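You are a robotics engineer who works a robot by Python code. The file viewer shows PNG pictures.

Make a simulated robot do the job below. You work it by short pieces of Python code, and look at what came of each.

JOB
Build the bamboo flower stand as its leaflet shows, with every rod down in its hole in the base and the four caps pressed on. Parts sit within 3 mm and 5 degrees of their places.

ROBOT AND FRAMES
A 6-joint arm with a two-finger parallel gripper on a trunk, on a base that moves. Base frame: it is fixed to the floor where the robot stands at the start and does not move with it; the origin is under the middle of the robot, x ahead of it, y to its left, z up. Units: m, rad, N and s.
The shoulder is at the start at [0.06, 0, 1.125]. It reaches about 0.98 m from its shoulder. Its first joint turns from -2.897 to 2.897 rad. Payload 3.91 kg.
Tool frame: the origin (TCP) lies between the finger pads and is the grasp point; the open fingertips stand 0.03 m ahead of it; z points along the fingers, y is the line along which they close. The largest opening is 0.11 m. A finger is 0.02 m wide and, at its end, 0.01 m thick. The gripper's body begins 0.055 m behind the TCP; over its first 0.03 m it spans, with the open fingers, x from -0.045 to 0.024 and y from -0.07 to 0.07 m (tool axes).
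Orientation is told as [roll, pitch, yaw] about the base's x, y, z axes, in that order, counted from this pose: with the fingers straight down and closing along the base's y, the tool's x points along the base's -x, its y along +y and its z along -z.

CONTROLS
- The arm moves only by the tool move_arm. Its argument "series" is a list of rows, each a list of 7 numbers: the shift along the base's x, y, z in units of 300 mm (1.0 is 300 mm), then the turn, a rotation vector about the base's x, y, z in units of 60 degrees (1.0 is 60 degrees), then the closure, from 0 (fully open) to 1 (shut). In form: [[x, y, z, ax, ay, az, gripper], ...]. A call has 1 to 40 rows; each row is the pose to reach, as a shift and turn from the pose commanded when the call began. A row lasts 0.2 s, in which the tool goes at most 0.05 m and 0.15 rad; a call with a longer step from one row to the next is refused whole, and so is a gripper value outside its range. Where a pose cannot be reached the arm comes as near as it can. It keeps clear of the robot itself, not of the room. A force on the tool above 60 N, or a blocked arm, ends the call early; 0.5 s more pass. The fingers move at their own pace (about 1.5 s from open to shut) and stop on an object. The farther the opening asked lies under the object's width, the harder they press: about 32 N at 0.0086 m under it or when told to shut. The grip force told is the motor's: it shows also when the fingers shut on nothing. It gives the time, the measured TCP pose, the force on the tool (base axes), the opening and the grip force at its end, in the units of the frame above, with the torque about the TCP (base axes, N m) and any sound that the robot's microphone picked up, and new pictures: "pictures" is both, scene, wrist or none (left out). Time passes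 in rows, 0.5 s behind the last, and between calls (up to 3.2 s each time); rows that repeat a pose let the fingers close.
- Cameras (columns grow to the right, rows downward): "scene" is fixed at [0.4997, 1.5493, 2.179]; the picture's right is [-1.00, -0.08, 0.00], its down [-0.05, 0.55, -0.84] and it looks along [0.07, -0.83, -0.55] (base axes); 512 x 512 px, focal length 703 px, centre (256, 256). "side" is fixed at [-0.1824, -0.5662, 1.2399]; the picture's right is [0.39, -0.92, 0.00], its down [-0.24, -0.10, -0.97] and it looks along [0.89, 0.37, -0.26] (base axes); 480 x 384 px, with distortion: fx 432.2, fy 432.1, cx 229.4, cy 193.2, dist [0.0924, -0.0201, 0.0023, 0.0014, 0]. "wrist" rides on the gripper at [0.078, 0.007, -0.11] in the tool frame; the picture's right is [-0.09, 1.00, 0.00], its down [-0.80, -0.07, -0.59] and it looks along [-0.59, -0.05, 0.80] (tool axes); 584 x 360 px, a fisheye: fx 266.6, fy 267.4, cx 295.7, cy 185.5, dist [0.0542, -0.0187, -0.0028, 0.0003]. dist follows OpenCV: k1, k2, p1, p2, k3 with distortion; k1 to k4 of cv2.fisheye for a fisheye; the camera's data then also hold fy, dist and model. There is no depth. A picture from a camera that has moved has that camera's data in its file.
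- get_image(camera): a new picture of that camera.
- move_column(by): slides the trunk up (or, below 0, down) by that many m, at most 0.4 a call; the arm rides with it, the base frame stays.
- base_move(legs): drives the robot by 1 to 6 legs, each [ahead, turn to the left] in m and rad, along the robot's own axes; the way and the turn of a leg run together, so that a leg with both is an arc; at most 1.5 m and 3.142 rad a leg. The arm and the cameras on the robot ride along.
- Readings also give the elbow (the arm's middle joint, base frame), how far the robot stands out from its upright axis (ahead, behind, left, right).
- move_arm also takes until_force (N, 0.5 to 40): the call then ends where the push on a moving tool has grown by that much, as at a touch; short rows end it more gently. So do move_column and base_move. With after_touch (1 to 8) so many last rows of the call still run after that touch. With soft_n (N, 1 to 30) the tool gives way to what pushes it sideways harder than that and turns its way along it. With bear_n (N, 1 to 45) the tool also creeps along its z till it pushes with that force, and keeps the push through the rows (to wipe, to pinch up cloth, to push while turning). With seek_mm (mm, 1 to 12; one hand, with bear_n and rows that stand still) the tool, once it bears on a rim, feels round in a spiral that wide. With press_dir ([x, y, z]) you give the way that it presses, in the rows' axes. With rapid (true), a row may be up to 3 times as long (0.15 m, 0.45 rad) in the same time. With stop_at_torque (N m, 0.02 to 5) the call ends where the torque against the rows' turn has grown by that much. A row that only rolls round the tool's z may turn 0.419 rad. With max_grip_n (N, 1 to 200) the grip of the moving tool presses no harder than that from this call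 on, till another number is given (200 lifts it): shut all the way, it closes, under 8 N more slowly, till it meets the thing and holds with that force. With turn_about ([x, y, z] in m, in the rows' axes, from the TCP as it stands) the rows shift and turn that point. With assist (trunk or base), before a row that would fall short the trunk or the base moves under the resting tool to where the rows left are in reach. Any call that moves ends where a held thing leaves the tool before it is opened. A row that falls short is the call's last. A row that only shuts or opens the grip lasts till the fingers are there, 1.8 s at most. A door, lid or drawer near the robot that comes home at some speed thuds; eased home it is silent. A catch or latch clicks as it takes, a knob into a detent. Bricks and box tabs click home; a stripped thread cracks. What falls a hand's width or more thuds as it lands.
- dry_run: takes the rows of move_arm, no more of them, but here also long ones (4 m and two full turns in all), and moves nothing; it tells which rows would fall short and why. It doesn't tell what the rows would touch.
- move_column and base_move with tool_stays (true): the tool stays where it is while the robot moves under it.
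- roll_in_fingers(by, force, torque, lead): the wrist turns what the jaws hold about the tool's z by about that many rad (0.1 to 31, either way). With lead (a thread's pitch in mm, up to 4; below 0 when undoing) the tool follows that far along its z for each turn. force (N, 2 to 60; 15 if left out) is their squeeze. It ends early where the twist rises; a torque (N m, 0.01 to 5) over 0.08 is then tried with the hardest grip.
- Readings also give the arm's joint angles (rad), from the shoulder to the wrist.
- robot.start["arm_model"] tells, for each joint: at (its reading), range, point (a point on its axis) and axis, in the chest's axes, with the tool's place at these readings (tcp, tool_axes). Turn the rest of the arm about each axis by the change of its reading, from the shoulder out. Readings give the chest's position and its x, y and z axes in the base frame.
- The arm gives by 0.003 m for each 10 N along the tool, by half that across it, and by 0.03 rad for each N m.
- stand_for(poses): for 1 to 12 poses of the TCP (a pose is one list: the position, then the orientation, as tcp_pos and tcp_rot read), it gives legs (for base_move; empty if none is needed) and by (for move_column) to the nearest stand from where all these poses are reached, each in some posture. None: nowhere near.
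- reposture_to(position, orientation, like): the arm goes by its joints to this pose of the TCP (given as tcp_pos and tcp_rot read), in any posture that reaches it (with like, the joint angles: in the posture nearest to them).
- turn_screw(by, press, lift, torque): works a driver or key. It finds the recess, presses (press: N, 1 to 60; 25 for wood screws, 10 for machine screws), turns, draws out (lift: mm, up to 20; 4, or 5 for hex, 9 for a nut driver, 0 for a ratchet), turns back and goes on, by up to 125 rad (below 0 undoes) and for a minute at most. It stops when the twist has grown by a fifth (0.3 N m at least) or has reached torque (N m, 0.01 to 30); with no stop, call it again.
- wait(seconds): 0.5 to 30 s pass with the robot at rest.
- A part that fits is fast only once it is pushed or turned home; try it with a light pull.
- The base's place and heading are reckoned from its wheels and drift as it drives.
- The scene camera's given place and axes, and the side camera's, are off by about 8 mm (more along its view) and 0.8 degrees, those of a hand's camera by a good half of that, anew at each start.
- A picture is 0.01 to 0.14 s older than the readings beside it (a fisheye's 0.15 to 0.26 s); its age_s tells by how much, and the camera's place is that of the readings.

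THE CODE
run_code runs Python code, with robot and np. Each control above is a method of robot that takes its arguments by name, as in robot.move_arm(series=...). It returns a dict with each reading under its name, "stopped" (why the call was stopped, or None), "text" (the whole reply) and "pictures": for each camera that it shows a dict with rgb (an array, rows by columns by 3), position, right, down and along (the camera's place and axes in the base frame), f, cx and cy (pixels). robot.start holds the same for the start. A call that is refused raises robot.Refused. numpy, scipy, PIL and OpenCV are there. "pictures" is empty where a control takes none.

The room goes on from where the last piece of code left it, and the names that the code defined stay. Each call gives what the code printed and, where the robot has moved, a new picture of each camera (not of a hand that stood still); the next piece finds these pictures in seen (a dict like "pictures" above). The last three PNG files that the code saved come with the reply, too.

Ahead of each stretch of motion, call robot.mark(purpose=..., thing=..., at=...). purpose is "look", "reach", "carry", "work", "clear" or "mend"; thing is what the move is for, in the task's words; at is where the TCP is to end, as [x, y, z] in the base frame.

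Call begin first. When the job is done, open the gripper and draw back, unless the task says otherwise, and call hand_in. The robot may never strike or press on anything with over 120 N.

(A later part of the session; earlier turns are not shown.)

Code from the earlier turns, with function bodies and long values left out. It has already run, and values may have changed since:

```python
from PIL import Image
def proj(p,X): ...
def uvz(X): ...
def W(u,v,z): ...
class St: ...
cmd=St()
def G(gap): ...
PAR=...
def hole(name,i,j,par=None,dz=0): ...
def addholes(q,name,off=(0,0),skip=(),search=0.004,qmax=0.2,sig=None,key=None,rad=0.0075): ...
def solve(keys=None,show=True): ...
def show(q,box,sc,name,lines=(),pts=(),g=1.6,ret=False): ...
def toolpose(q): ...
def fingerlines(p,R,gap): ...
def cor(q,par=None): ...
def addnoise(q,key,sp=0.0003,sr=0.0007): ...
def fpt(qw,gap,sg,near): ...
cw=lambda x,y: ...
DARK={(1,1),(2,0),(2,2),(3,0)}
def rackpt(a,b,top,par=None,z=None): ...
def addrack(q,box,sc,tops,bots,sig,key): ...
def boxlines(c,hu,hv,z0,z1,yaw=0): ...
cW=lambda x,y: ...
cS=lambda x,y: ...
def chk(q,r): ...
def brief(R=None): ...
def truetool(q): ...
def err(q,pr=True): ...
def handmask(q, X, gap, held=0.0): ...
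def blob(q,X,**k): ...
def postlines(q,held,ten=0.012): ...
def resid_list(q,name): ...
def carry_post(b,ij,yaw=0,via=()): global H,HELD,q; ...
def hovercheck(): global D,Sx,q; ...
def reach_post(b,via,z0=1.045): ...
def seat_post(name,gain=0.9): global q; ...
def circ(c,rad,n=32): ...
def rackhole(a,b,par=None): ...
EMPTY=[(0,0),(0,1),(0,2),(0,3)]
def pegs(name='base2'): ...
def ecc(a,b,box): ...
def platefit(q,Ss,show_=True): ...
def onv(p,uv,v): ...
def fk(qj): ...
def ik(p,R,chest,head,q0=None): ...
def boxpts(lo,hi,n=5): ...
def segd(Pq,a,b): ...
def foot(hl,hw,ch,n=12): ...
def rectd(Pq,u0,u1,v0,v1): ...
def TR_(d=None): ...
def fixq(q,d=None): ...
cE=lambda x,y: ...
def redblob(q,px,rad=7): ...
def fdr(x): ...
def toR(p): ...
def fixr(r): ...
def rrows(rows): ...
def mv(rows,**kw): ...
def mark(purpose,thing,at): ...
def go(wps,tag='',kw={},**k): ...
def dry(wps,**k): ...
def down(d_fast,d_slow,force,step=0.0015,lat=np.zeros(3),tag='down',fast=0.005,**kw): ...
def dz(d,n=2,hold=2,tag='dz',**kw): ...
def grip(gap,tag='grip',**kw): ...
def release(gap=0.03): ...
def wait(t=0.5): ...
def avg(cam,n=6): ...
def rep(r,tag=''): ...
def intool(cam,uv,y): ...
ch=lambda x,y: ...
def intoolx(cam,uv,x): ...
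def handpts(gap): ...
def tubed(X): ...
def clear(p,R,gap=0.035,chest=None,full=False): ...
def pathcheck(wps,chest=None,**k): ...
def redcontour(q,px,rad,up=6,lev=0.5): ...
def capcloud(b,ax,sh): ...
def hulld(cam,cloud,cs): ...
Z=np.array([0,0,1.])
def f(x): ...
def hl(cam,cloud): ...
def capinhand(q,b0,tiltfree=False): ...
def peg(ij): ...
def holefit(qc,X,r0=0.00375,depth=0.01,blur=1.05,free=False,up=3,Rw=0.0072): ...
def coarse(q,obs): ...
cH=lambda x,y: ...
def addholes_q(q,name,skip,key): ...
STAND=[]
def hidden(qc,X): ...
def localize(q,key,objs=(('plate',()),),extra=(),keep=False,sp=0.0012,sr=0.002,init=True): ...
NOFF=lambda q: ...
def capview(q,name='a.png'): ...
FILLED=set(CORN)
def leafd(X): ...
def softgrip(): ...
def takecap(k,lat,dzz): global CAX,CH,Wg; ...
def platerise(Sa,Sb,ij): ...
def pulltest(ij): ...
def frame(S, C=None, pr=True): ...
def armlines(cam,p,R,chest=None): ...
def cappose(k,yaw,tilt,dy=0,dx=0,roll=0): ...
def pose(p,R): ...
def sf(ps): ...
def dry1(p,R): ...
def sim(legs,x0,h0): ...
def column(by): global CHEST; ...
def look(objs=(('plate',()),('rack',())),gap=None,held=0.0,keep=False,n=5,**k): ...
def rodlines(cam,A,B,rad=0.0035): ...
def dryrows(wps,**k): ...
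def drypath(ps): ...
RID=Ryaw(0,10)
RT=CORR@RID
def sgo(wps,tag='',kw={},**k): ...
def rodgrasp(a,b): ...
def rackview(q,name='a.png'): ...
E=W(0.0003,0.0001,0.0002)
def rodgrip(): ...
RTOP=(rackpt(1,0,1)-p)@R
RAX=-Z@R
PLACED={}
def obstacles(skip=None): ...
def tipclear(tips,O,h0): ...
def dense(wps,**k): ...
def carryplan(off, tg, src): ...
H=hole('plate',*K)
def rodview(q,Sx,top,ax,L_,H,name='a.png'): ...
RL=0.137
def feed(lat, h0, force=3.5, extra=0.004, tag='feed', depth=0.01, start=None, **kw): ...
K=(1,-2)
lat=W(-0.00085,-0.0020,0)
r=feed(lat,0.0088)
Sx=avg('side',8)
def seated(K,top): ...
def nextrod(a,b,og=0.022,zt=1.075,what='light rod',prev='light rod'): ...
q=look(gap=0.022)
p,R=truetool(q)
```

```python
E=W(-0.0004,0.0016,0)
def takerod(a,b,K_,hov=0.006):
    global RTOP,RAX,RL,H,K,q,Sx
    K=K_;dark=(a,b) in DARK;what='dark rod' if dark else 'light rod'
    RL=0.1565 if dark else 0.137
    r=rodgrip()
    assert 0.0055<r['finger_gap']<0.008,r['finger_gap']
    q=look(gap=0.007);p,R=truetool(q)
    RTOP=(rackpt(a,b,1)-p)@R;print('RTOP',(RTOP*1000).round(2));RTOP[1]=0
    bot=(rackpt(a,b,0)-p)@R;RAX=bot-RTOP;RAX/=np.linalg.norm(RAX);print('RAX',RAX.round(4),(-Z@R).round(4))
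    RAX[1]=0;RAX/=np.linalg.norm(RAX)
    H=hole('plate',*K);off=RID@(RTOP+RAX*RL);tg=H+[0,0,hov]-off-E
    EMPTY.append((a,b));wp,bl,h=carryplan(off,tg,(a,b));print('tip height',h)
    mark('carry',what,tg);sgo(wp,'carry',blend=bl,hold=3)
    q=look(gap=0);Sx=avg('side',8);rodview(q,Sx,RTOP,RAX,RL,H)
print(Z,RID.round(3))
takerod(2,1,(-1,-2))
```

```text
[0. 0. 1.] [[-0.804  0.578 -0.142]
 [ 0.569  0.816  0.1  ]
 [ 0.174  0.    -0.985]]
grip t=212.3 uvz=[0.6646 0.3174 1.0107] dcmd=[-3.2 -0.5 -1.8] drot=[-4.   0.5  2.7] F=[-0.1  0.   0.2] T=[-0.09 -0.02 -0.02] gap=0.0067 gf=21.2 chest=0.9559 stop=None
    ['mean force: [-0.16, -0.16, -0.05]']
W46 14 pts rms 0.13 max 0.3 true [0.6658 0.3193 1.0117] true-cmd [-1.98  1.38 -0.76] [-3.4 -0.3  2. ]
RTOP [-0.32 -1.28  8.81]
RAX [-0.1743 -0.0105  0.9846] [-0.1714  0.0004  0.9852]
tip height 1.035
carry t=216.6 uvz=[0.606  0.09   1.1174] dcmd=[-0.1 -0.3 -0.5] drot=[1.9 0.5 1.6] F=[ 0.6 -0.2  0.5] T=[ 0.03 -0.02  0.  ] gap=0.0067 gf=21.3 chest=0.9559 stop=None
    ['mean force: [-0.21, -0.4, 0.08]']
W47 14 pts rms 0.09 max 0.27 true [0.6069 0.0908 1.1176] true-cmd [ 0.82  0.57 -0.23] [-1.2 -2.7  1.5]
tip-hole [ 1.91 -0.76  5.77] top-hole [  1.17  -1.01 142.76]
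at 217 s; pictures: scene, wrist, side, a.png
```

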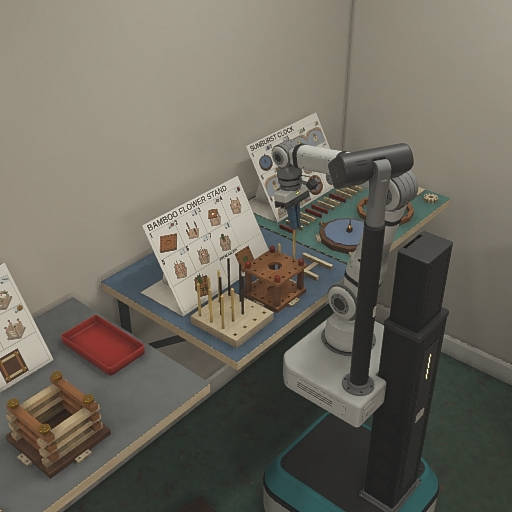

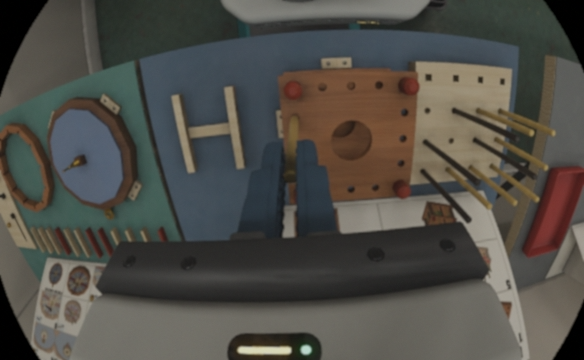

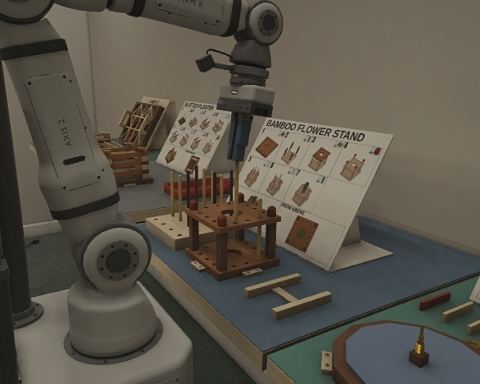

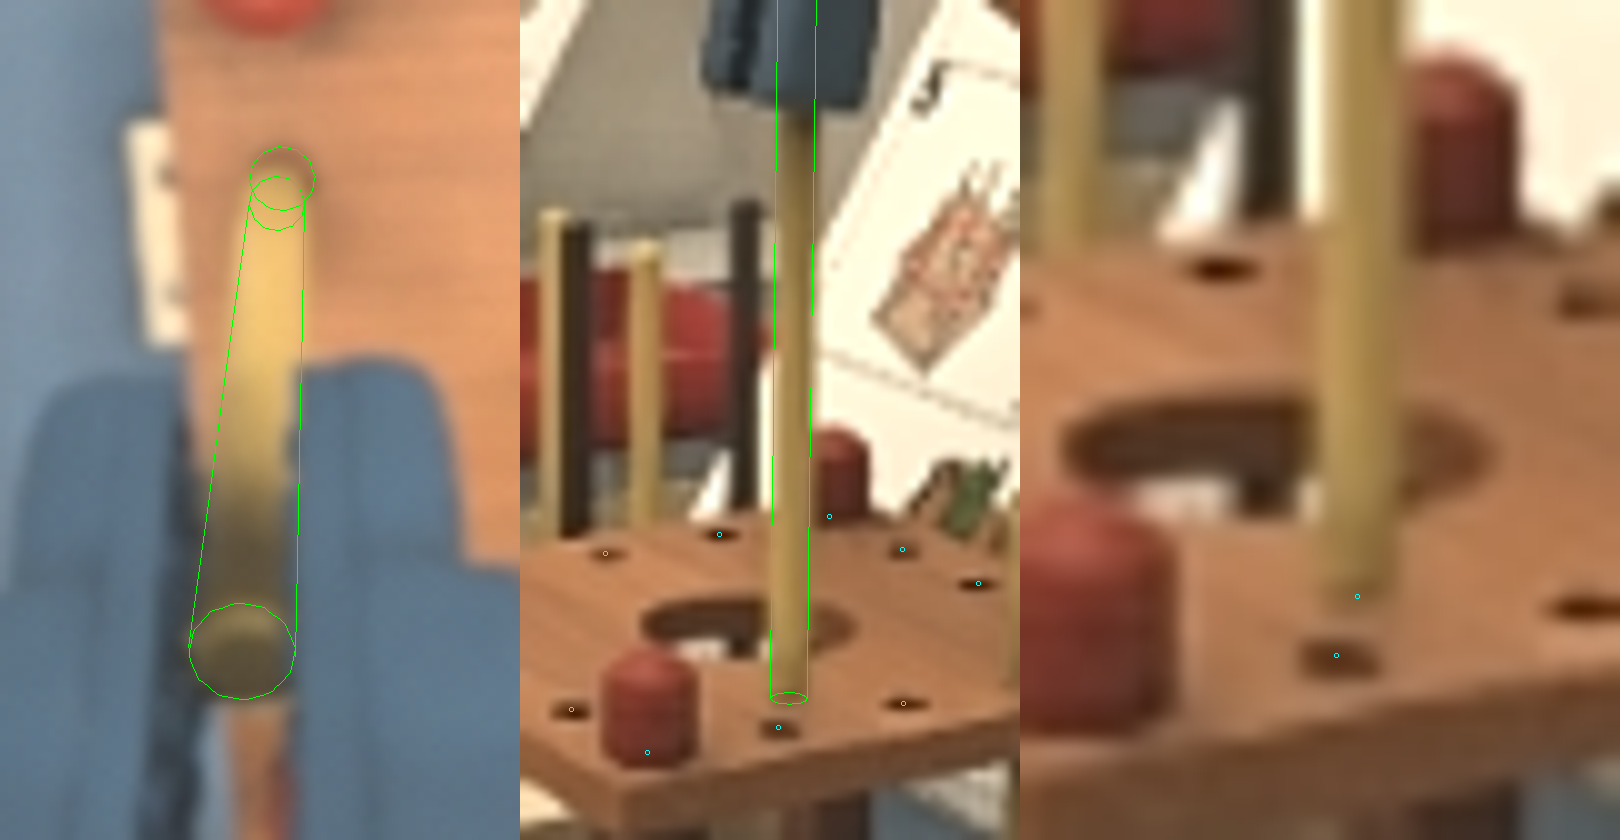

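```python
def dofeed(du,dv,h0,**k):
    what='dark rod' if RL>0.15 else 'light rod'
    lat=W(du/1000,dv/1000,0)
    mark('work',what,cmd.p+lat+[0,0,-h0-0.0985])
    r=feed(lat,h0,depth=0.008,**k)
    Sx=avg('side',8)
    Image.fromarray(np.clip(Sx['rgb'][170:300,160:310]*1.7,0,255).astype(np.uint8)).resize((900,780),Image.BICUBIC).save('c.png')
    return r
r=dofeed(-1.6,0.45,0.0058)
```

```text
feed t=222.6 uvz=[0.6039 0.0919 1.0222] dcmd=[-0.6  1.2  0. ] drot=[-0.   0.5  2. ] F=[1.2 0.  0. ] T=[0.   0.01 0.02] gap=0.0067 gf=21.4 chest=0.9558 stop=stopped in row 27: the force on the tool changed by as much as was asked; the commanded pose now lies on the row's line, as far along as the tool got
tip z ~ 0.8763
at 223 s; pictures: scene, wrist, side, c.png
```

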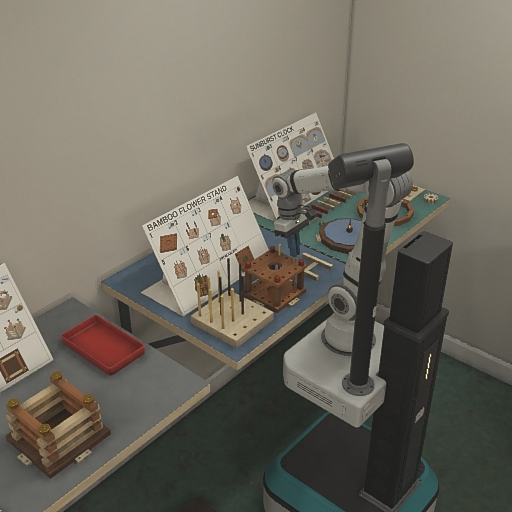

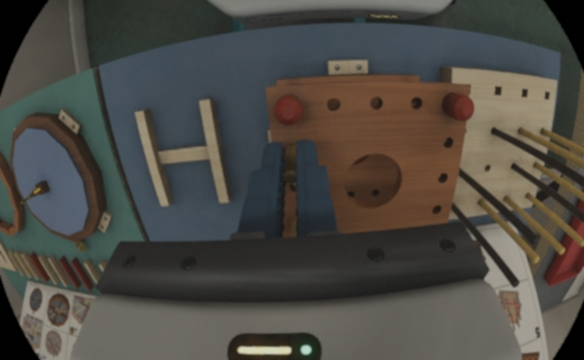

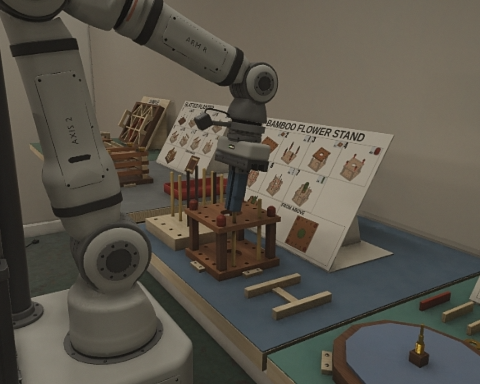

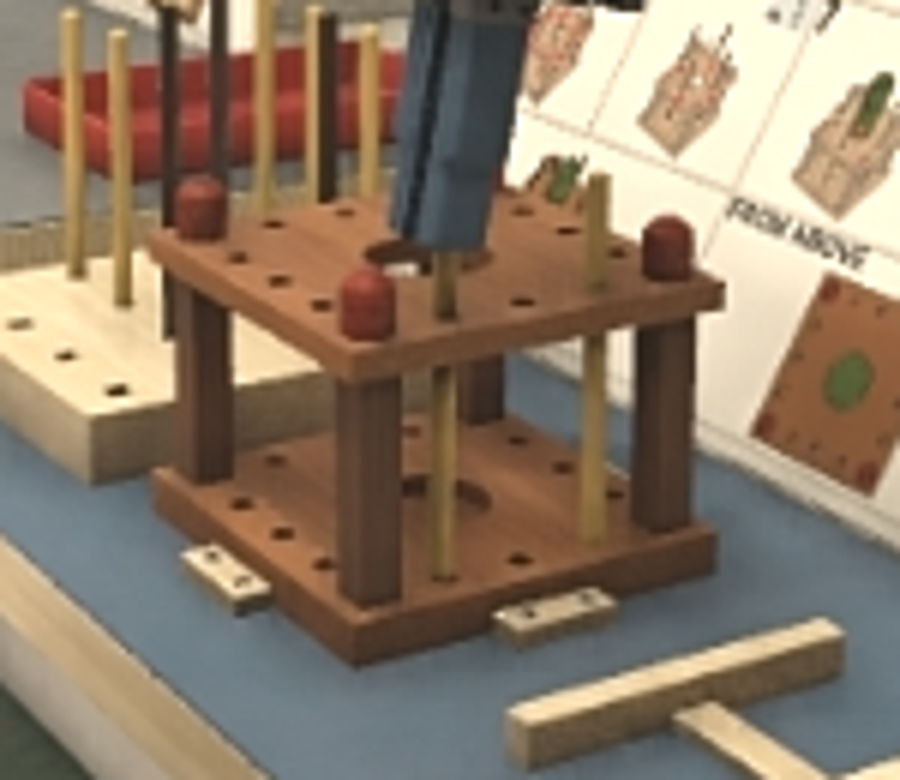

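```python
def baseview():
    global q,Sx
    q=look(gap=0);Sx=avg('side',10);Cx=avg('scene',10)
    p,R=truetool(q);sc=cor(Sx);A=p+R@RTOP;B=p+R@(RTOP+RAX*RL);Hb=hole('base2',*K);Hp=hole('plate',*K)
    M=A+(B-A)*(A[2]-Hp[2])/(A[2]-B[2])
    print('tip-basehole',(uvz(B-Hb)[0]*1000).round(2),'at plate',(uvz(M-Hp)[0]*1000).round(2),'top',(uvz(A-Hp)[0]*1000).round(2))
    ims=[]
    for cam,X in ((sc,Hb),(sc,Hp),(cor(Cx),Hb)):
        c=proj(cam,X)[0].astype(int)
        ims.append(show(cam,(c[0]-12,c[1]-20,c[0]+12,c[1]+10),22,None,lines=rodlines(cam,A,B)+[circ(X,0.0042,12)],pts=[X],g=2.0,ret=True))
    Image.fromarray(np.hstack(ims)).save('a.png')
    frame(Sx,Cx)
baseview()
```

```text
W48 10 pts rms 3.11 max 10.52 true [0.6048 0.0915 1.022 ] true-cmd [ 0.27  0.85 -0.21] [-0.   0.4  3.7]
tip-basehole [-0.86  0.31  0.34] at plate [-0.9  -0.14  0.  ] top [-1.01 -0.28 47.13]
plate 12 shift [-0.54  0.04 -5.12] rms 0.1
base2 6 shift [-0.2  -0.09  1.21] rms 0.11
at 223 s; pictures: a.png
```

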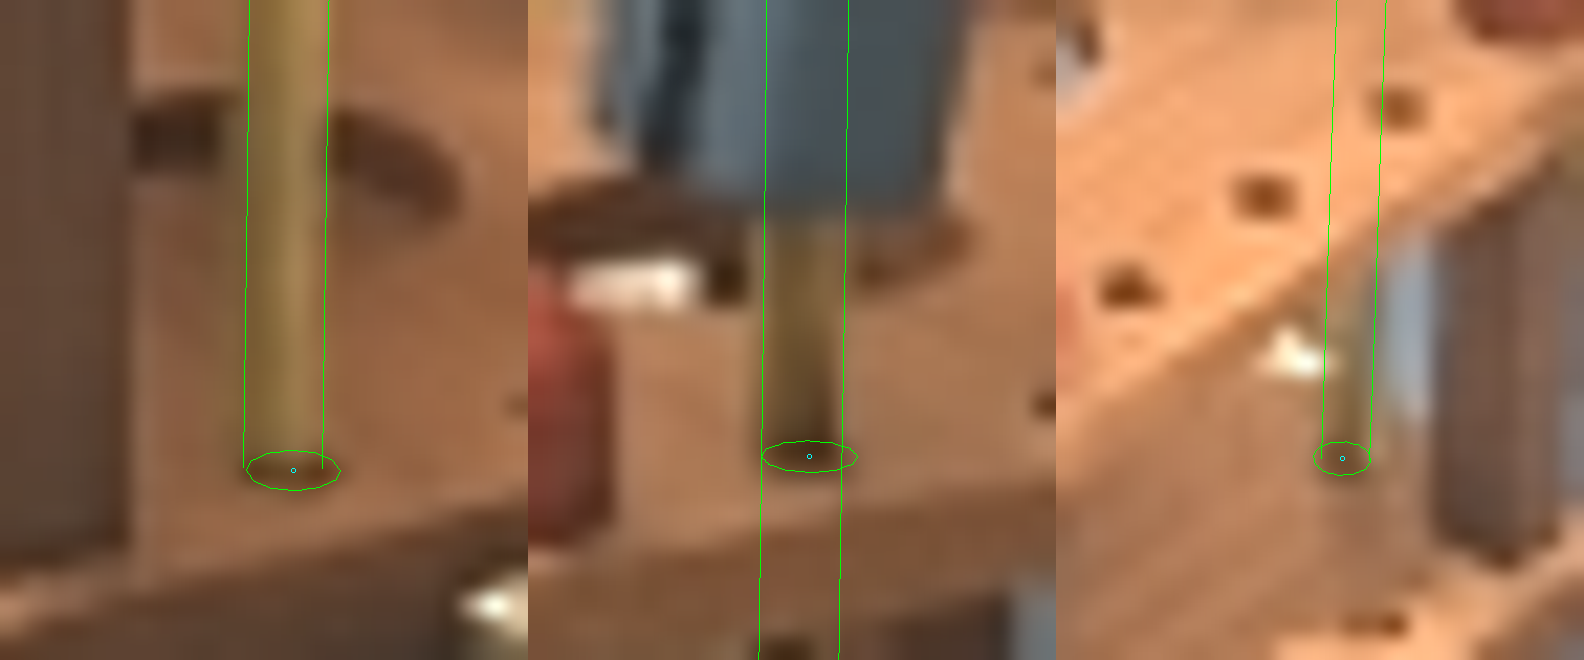

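```python
def nudge(du,dv,d,force=3.5,up=0.0003):
    lat=W(du/1000,dv/1000,0);n=int(np.ceil(d/0.0016))
    P=[lat*0.6+[0,0,up],lat+[0,0,up]]+[lat+[0,0,-d*(k+1)/n] for k in range(n)]
    rows=[[float(x) for x in np.r_[p_/0.3,0,0,0,G(cmd.gap)]] for p_ in P]
    z0=cmd.p[2];r=mv(rows,until_force=force)
    if r['stopped'] is None: cmd.p=cmd.p+P[-1]
    else: cmd.p=np.r_[(cmd.p+lat)[:2],r['tcp_pos'][2]]
    rep(r,'nudge');print('went down',round((z0-cmd.p[2])*1000,1));return r
mark('work','light rod',cmd.p+W(0.0013,-0.0004,-0.0085))
r=nudge(1.3,-0.4,0.012)
baseview()
```

```text
nudge t=225.0 uvz=[0.6046 0.0894 1.0132] dcmd=[-1.2 -0.9  0. ] drot=[1.9 0.5 1.6] F=[-0.7  0.1  1.2] T=[-0.   -0.01  0.03] gap=0.0067 gf=20.5 chest=0.9559 stop=stopped in row 9: the force on the tool changed by as much as was asked; the commanded pose now lies on the row's line, as far along as the tool got
went down 9.0
W49 10 pts rms 3.06 max 9.99 true [0.6058 0.0912 1.014 ] true-cmd [0.02 0.9  0.82] [ 0.  -1.3 -0.9]
tip-basehole [ 0.44 -0.03 -7.64] at plate [ 0.21 -0.5   0.  ] top [ 0.06 -0.62 39.15]
plate 14 shift [0.51 0.   5.84] rms 0.53
base2 7 shift [-0.15 -0.05  1.5 ] rms 0.11
at 225 s; pictures: scene, wrist, side, a.png
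```

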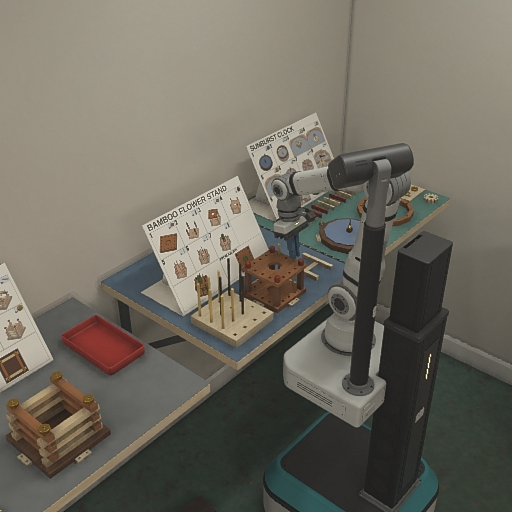

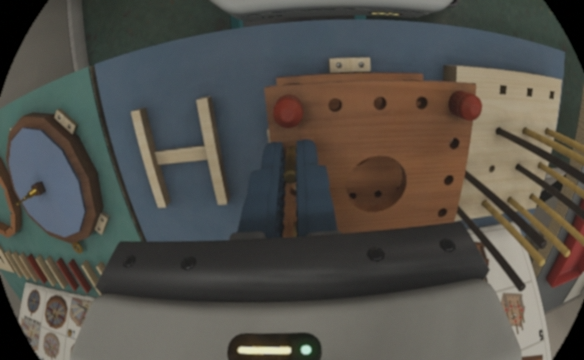

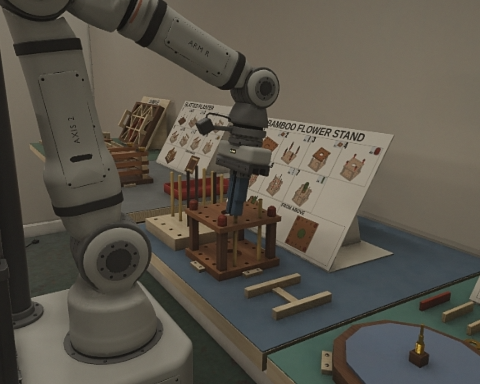

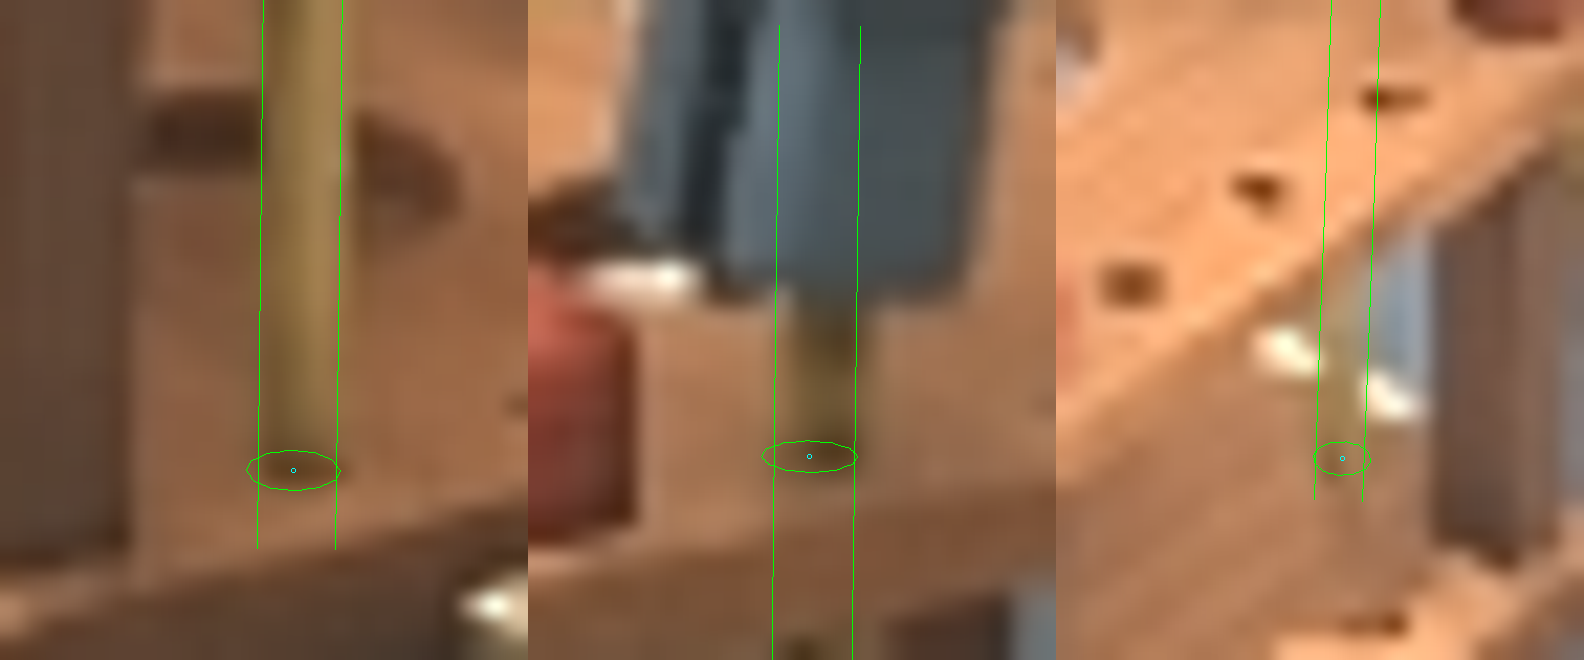

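```python
seated((-1,-2),1.005)
def pre(a,b):
    global q
    q=look(gap=0.022);rackview(q);p,R=truetool(q);t=(rackpt(a,b,1)-p)@R*1000;print('top in tool',t.round(2));return t
E=W(-0.001,0.0012,0)
nextrod(3,1);t=pre(3,1)
Sx=avg('side',8);frame(Sx,avg('scene',8))
```

```text
release t=225.7 uvz=[0.6046 0.0894 1.013 ] dcmd=[-1.2 -0.9 -0.2] drot=[1.9 0.5 1.6] F=[-0.1  0.   1.4] T=[-0.03 -0.02  0.  ] gap=0.0218 gf=0.0 chest=0.9559 stop=None
    ['mean force: [-0.11, 0.37, 0.31]']
reach t=229.4 uvz=[0.7141 0.3171 1.0147] dcmd=[-1.7 -0.5  2. ] drot=[1.9 0.5 1.6] F=[-0.7  0.4  0.8] T=[0.01 0.02 0.01] gap=0.0218 gf=0.1 chest=0.9559 stop=None
    ['mean force: [0.24, -0.17, -0.32]']
W50 8 pts rms 0.11 max 0.19 true [0.7161 0.3183 1.0145] true-cmd [0.29 0.76 1.8 ] [ 0.8 -0.7  1.5]
top in tool [ 2.73  0.4  12.15]
plate 15 shift [ 0.02 -0.21  1.04] rms 0.08
base2 6 shift [-0.23 -0.02 -0.24] rms 0.11
at 229 s; pictures: scene, wrist, side, a.png
```

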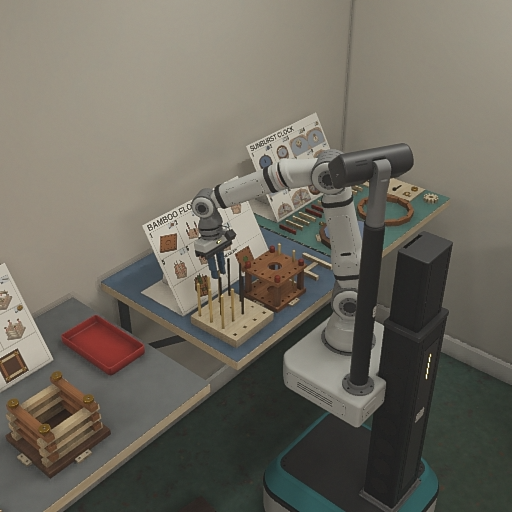

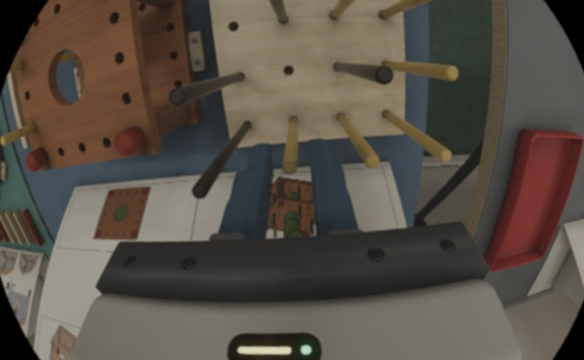

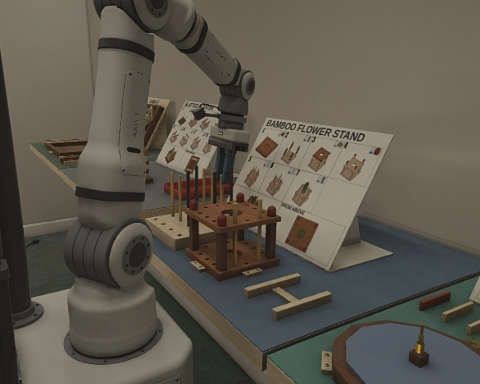

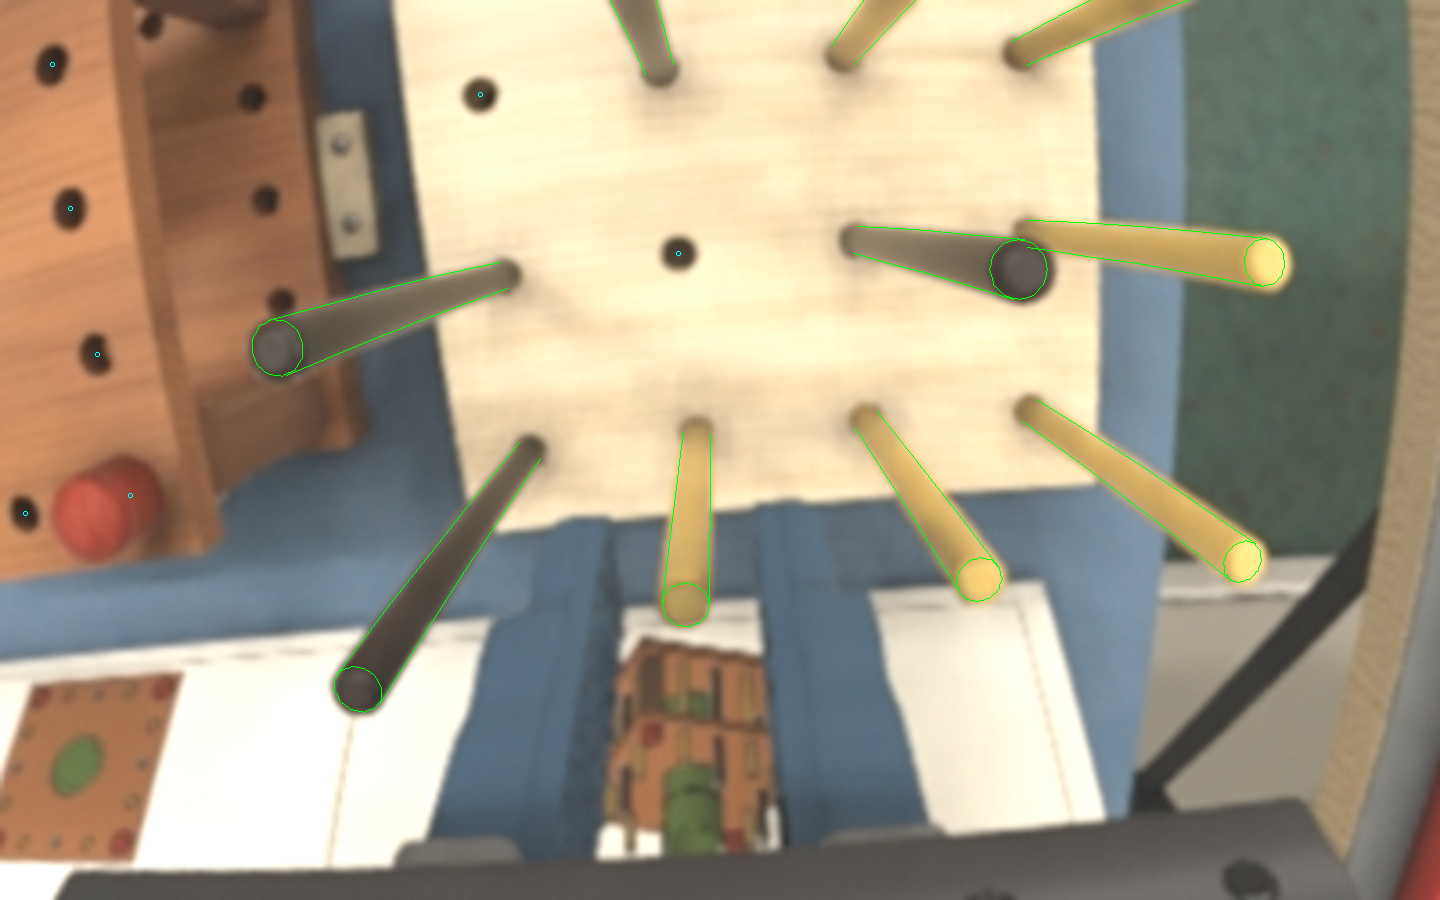

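```python
E=W(-0.0002,0.0011,0)
takerod(3,1,(2,-1))
```

```text
grip t=231.6 uvz=[0.7142 0.3171 1.0151] dcmd=[-1.6 -0.5  2.4] drot=[1.9 0.5 1.6] F=[ 0.6 -0.1  2.1] T=[-0.03 -0.01 -0.02] gap=0.0074 gf=7.3 chest=0.9559 stop=None
    ['mean force: [0.12, 0.0, 0.43]']
W51 8 pts rms 0.11 max 0.19 true [0.7163 0.318  1.0148] true-cmd [0.56 0.42 2.14] [ 1.  -1.3  1.6]
RTOP [ 2.94  0.74 12.53]
RAX [-0.1679  0.0004  0.9858] [-0.1704 -0.004   0.9854]
tip height 1.035
carry t=235.7 uvz=[0.6963 0.1198 1.1229] dcmd=[-1.6  0.6  2. ] drot=[1.9 0.5 1.6] F=[0.3 0.3 0.1] T=[-0.01 -0.02 -0.02] gap=0.0074 gf=6.6 chest=0.9559 stop=None
    ['mean force: [-0.28, 0.09, -0.38]']
W52 10 pts rms 0.09 max 0.26 true [0.6988 0.1203 1.1223] true-cmd [1.   1.13 1.39] [-0.1 -0.2  1.5]
tip-hole [1.54 0.45 7.38] top-hole [  2.03   0.05 144.38]
at 236 s; pictures: scene, wrist, side, a.png
```

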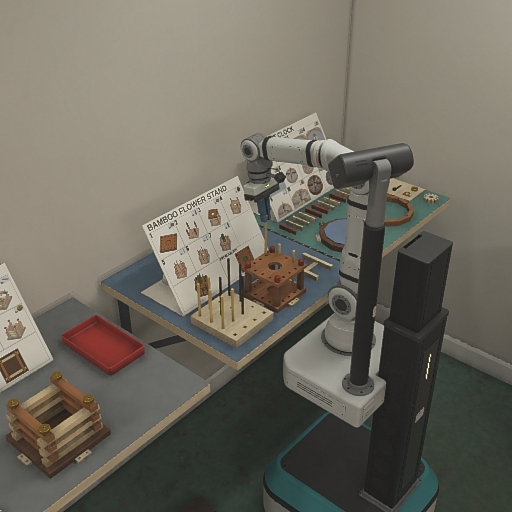

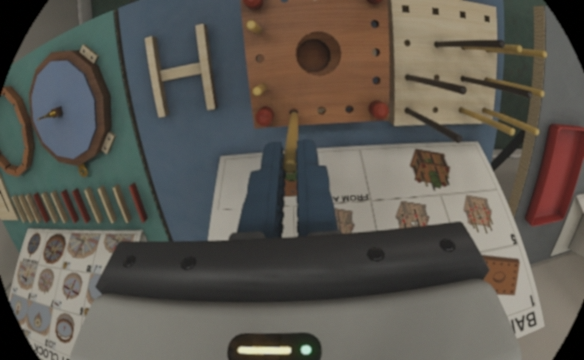

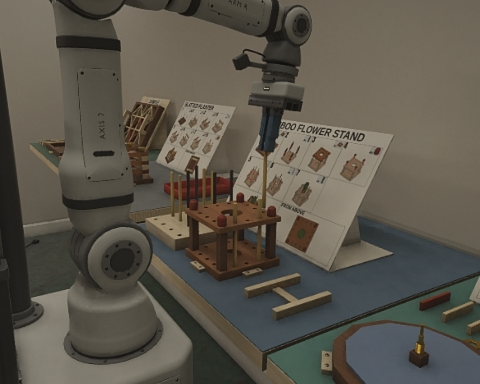

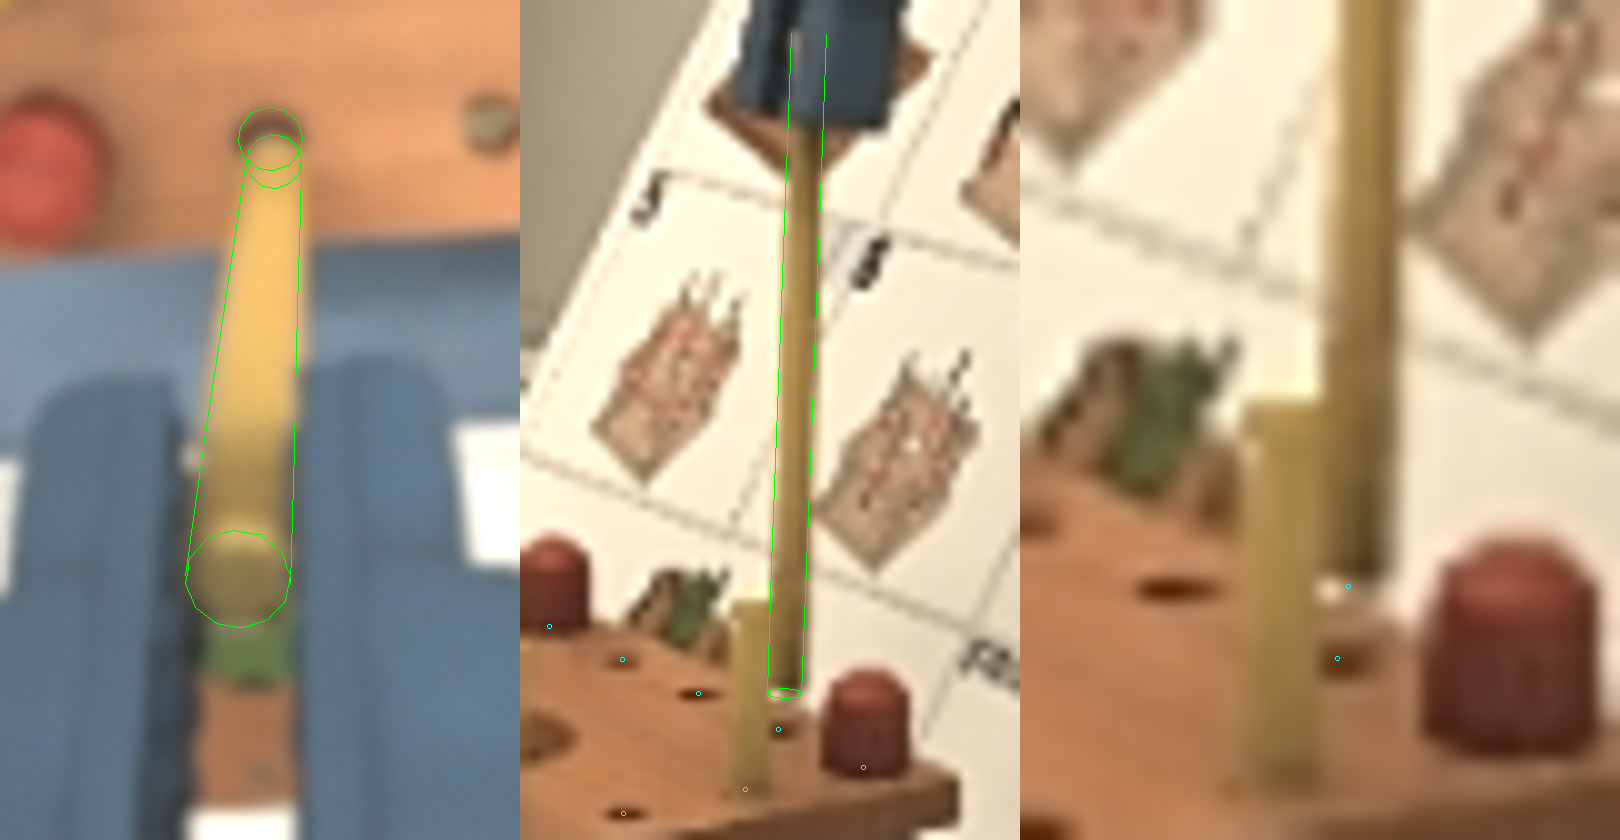

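```python
def feed(lat,h0,force=3.5,extra=0.004,tag='feed',depth=0.008,lat2=np.zeros(3),**kw):
    zt=PAR['plate'][2]+h0;zb=PAR['base2'][2];zp=PAR['plate'][2]
    key=[(zp+0.003,0.002),(zp-0.004,0.0015),(zb+0.004,0.005),(zb-0.003,0.0018),(zb-depth+0.002,0.003),(zb-depth-extra,0.0015)]
    zs=[];z=zt;nl=None
    for ze,st in key:
        if ze>=z-1e-4: continue
        n=int(np.ceil((z-ze)/st-1e-6));zs+=list(np.linspace(z,ze,n+1)[1:]);z=ze
        if nl is None: nl=len(zs)
    L=lambda k,z:lat*min(1,(k+1)/nl)+lat2*np.clip((zp-0.004-z)/0.05,0,1)
    rows=[[float(x) for x in np.r_[(L(k,z)+[0,0,z-zt])/0.3,0,0,0,G(cmd.gap)]] for k,z in enumerate(zs)]
    assert len(rows)<=40,len(rows)
    p0=cmd.p.copy();r=mv(rows,until_force=force,**kw)
    if r['stopped'] is None: cmd.p=cmd.p+lat+lat2+[0,0,zs[-1]-zt]
    else: cmd.p=np.r_[(cmd.p+L(99,zt+r['tcp_pos'][2]-p0[2]))[:2],r['tcp_pos'][2]]
    rep(r,tag);print('tip z ~',round(zt+cmd.p[2]-p0[2],4));return r
r=dofeed(-1.4,-0.4,0.0075,lat2=W(0.0005,0,0))
baseview()
```

```text
feed t=242.8 uvz=[0.6956 0.1184 1.0167] dcmd=[-1.4 -0.4  0. ] drot=[1.9 0.5 1.6] F=[-0.  -0.3  0.7] T=[ 0.    0.   -0.01] gap=0.0074 gf=6.9 chest=0.9559 stop=stopped in row 33: the force on the tool changed by as much as was asked; the commanded pose now lies on the row's line, as far along as the tool got
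tip z ~ 0.8694
W53 7 pts rms 0.1 max 0.18 true [0.6967 0.1195 1.0162] true-cmd [-0.24  0.77 -0.47] [ 0.8 -2.1  1.7]
tip-basehole [-0.45 -0.08 -8.54] at plate [-0.16 -0.55  0.  ] top [-0.09 -0.7  38.26]
plate 15 shift [-0.07 -0.07  1.56] rms 0.09
base2 6 shift [-0.11  0.16 -0.36] rms 0.11
at 243 s; pictures: scene, wrist, side, c.png, a.png
```

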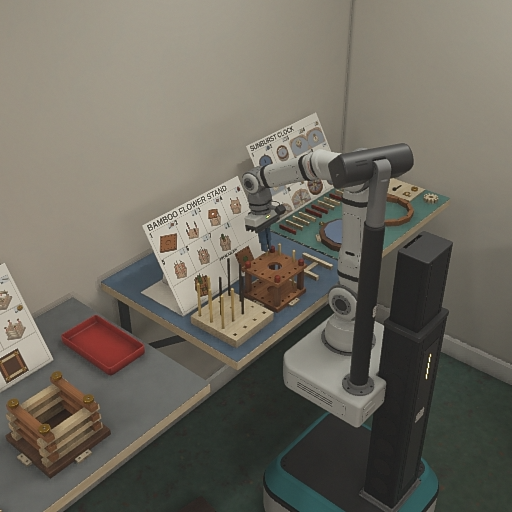

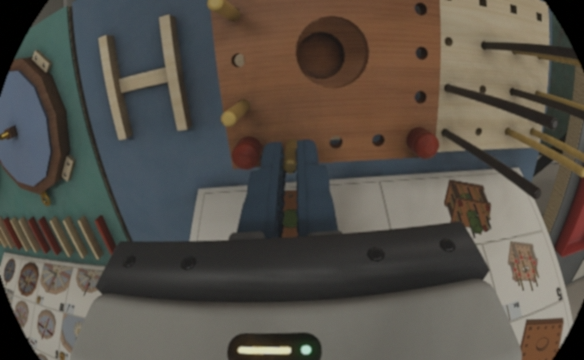

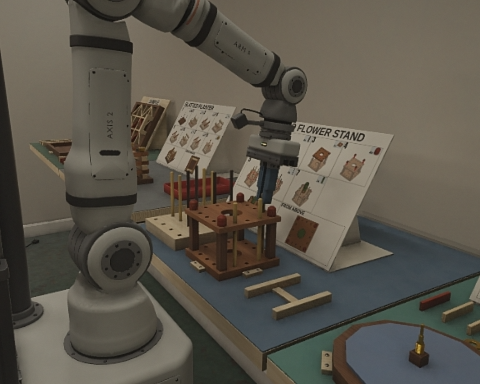

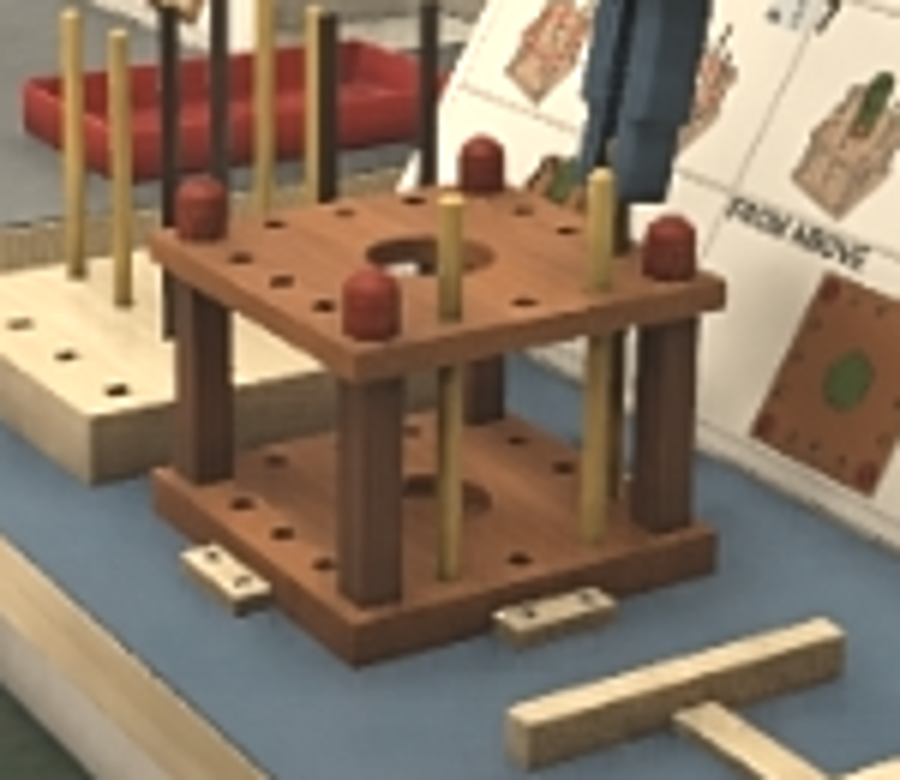

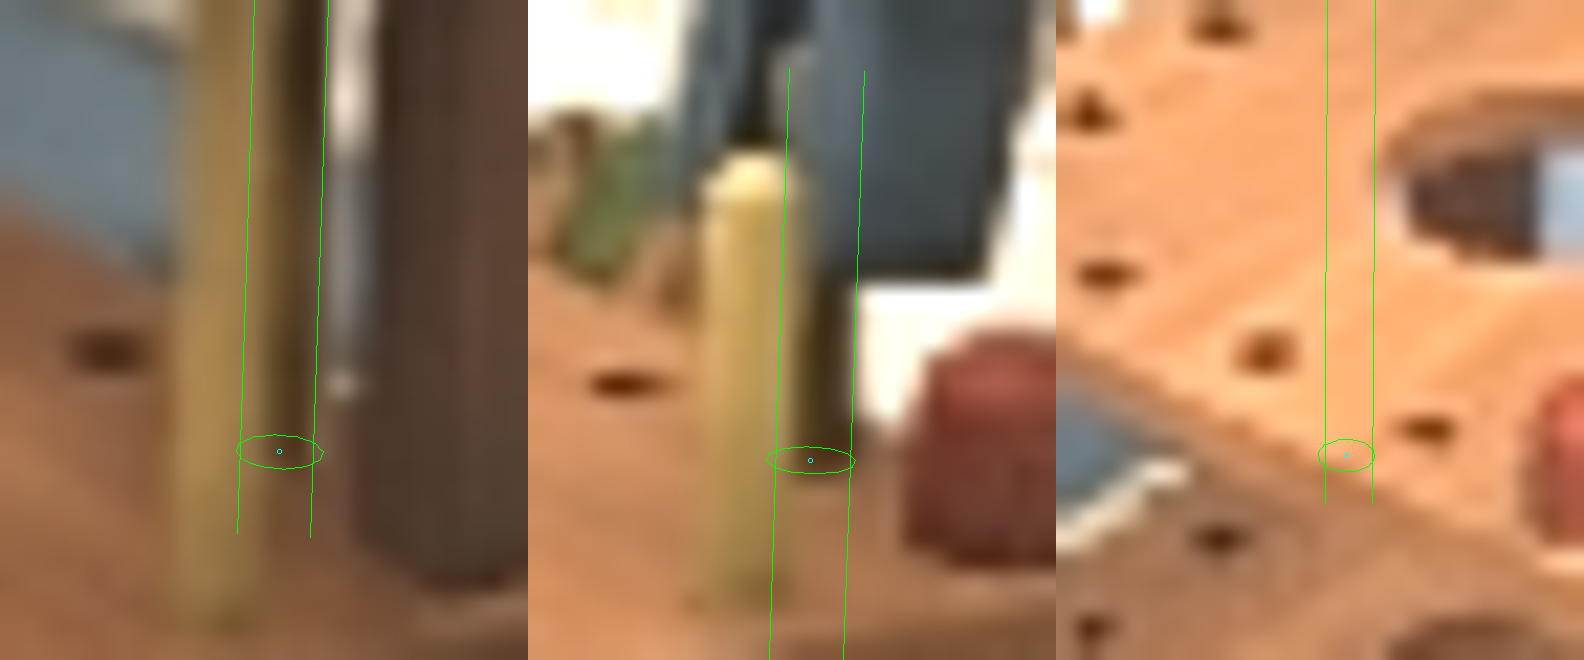

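```python
seated((2,-1),1.005)
nextrod(3,2,og=0.013);t=pre(3,2)
```

```text
release t=243.4 uvz=[0.6956 0.1184 1.0165] dcmd=[-1.4 -0.4 -0.2] drot=[1.9 0.5 1.6] F=[-0.4  0.8  0.2] T=[0.   0.01 0.01] gap=0.0131 gf=0.0 chest=0.9559 stop=None
    ['mean force: [-0.27, 0.03, 0.56]']
reach t=247.1 uvz=[0.7138 0.3615 1.0134] dcmd=[-0.4  0.1  0.7] drot=[1.9 3.5 3.6] F=[-0.4 -0.4  0. ] T=[-0.01  0.03 -0.01] gap=0.0212 gf=0.0 chest=0.9559 stop=None
    ['mean force: [0.37, -0.31, 0.14]']
W54 7 pts rms 0.12 max 0.23 true [0.7155 0.3615 1.0143] true-cmd [1.32 0.11 1.58] [2.1 1.6 2.5]
top in tool [ 2.96  0.95 11.98]
at 247 s; pictures: scene, wrist, side, a.png
```

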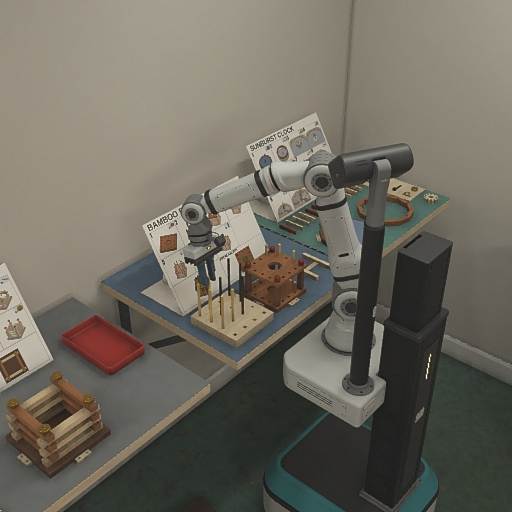

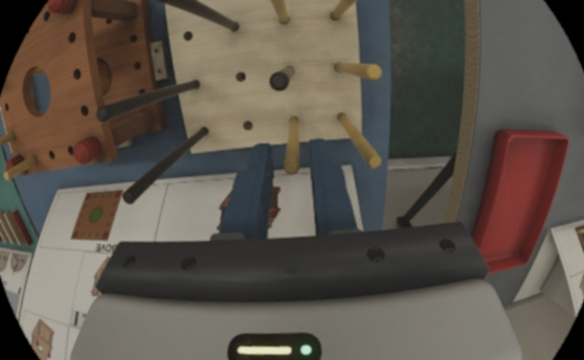

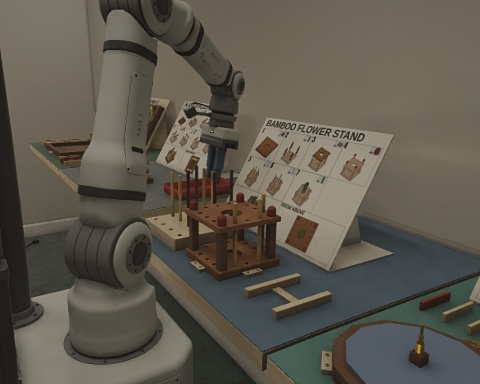

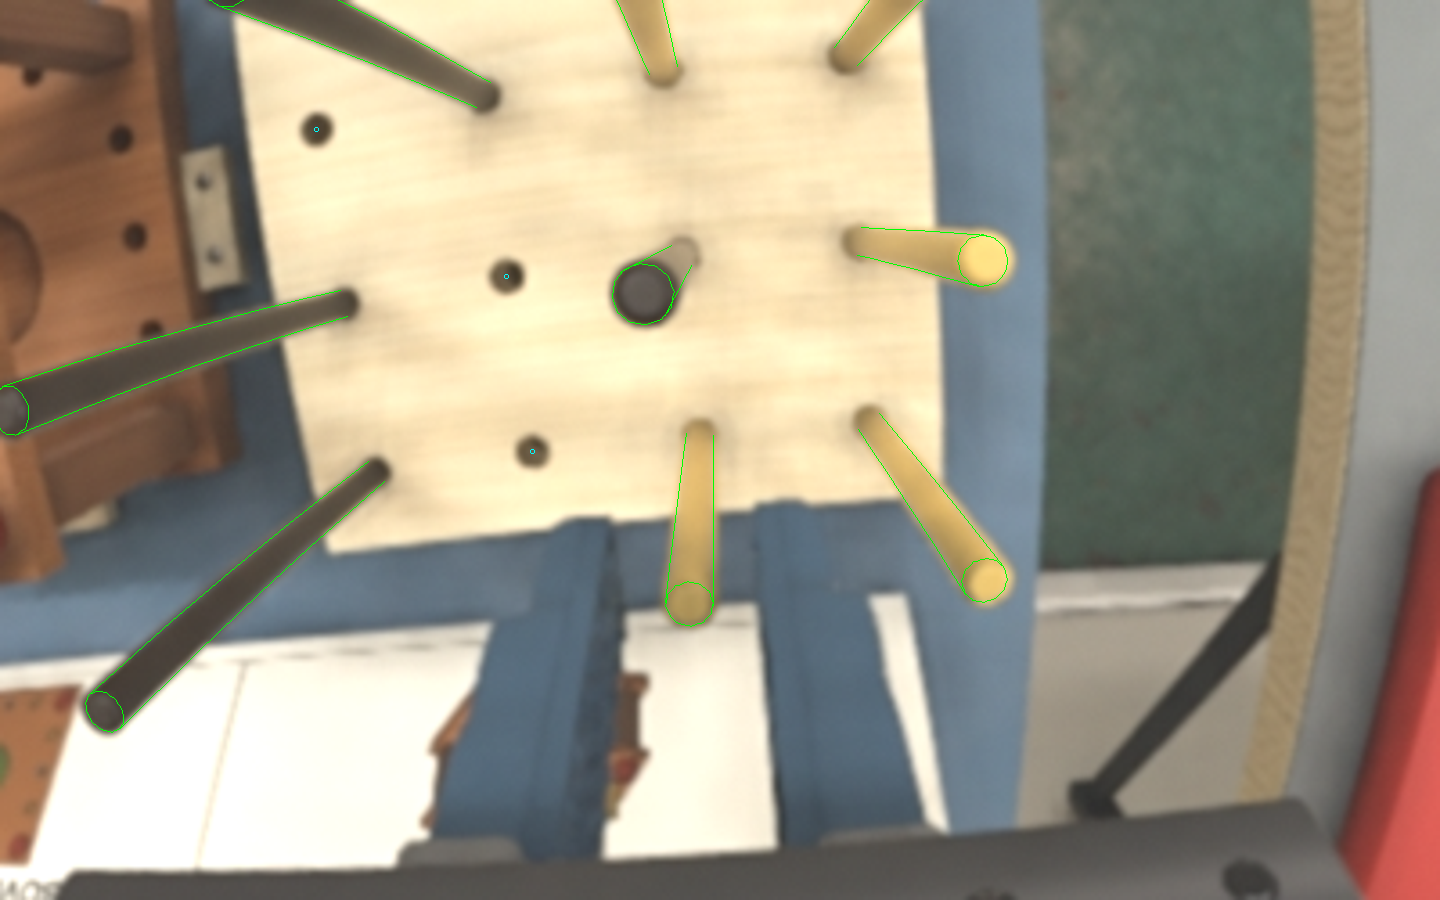

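```python
E=W(0.0005,0.0009,0.0005)
takerod(3,2,(2,1))
```

```text
grip t=248.9 uvz=[0.7137 0.3613 1.0139] dcmd=[-0.4 -0.   1.2] drot=[1.9 5.5 3.6] F=[ 0.5 -0.3  2.6] T=[-0.01  0.03  0.02] gap=0.0075 gf=3.4 chest=0.9559 stop=None
    ['mean force: [-0.03, 0.03, 0.76]']
W55 7 pts rms 0.13 max 0.28 true [0.7159 0.3614 1.0147] true-cmd [1.67 0.08 2.04] [2.4 4.7 1. ]
RTOP [ 3.19  0.96 12.5 ]
RAX [-0.176   0.0034  0.9844] [-0.1763 -0.0054  0.9843]
tip height 1.035
carry t=253.0 uvz=[0.6941 0.1769 1.1192] dcmd=[-2.6 -0.4 -1.2] drot=[1.9 5.5 3.6] F=[ 0.   0.  -0.4] T=[-0.   -0.03  0.01] gap=0.0075 gf=3.3 chest=0.9559 stop=None
    ['mean force: [-0.15, 0.32, -0.5]']
W56 11 pts rms 0.13 max 0.4 true [0.6963 0.1786 1.1195] true-cmd [-0.38  1.26 -0.83] [-0.3  3.1  2.1]
tip-hole [-1.04  0.75  4.68] top-hole [ -1.22   0.38 141.68]
at 253 s; pictures: scene, wrist, side, a.png
```

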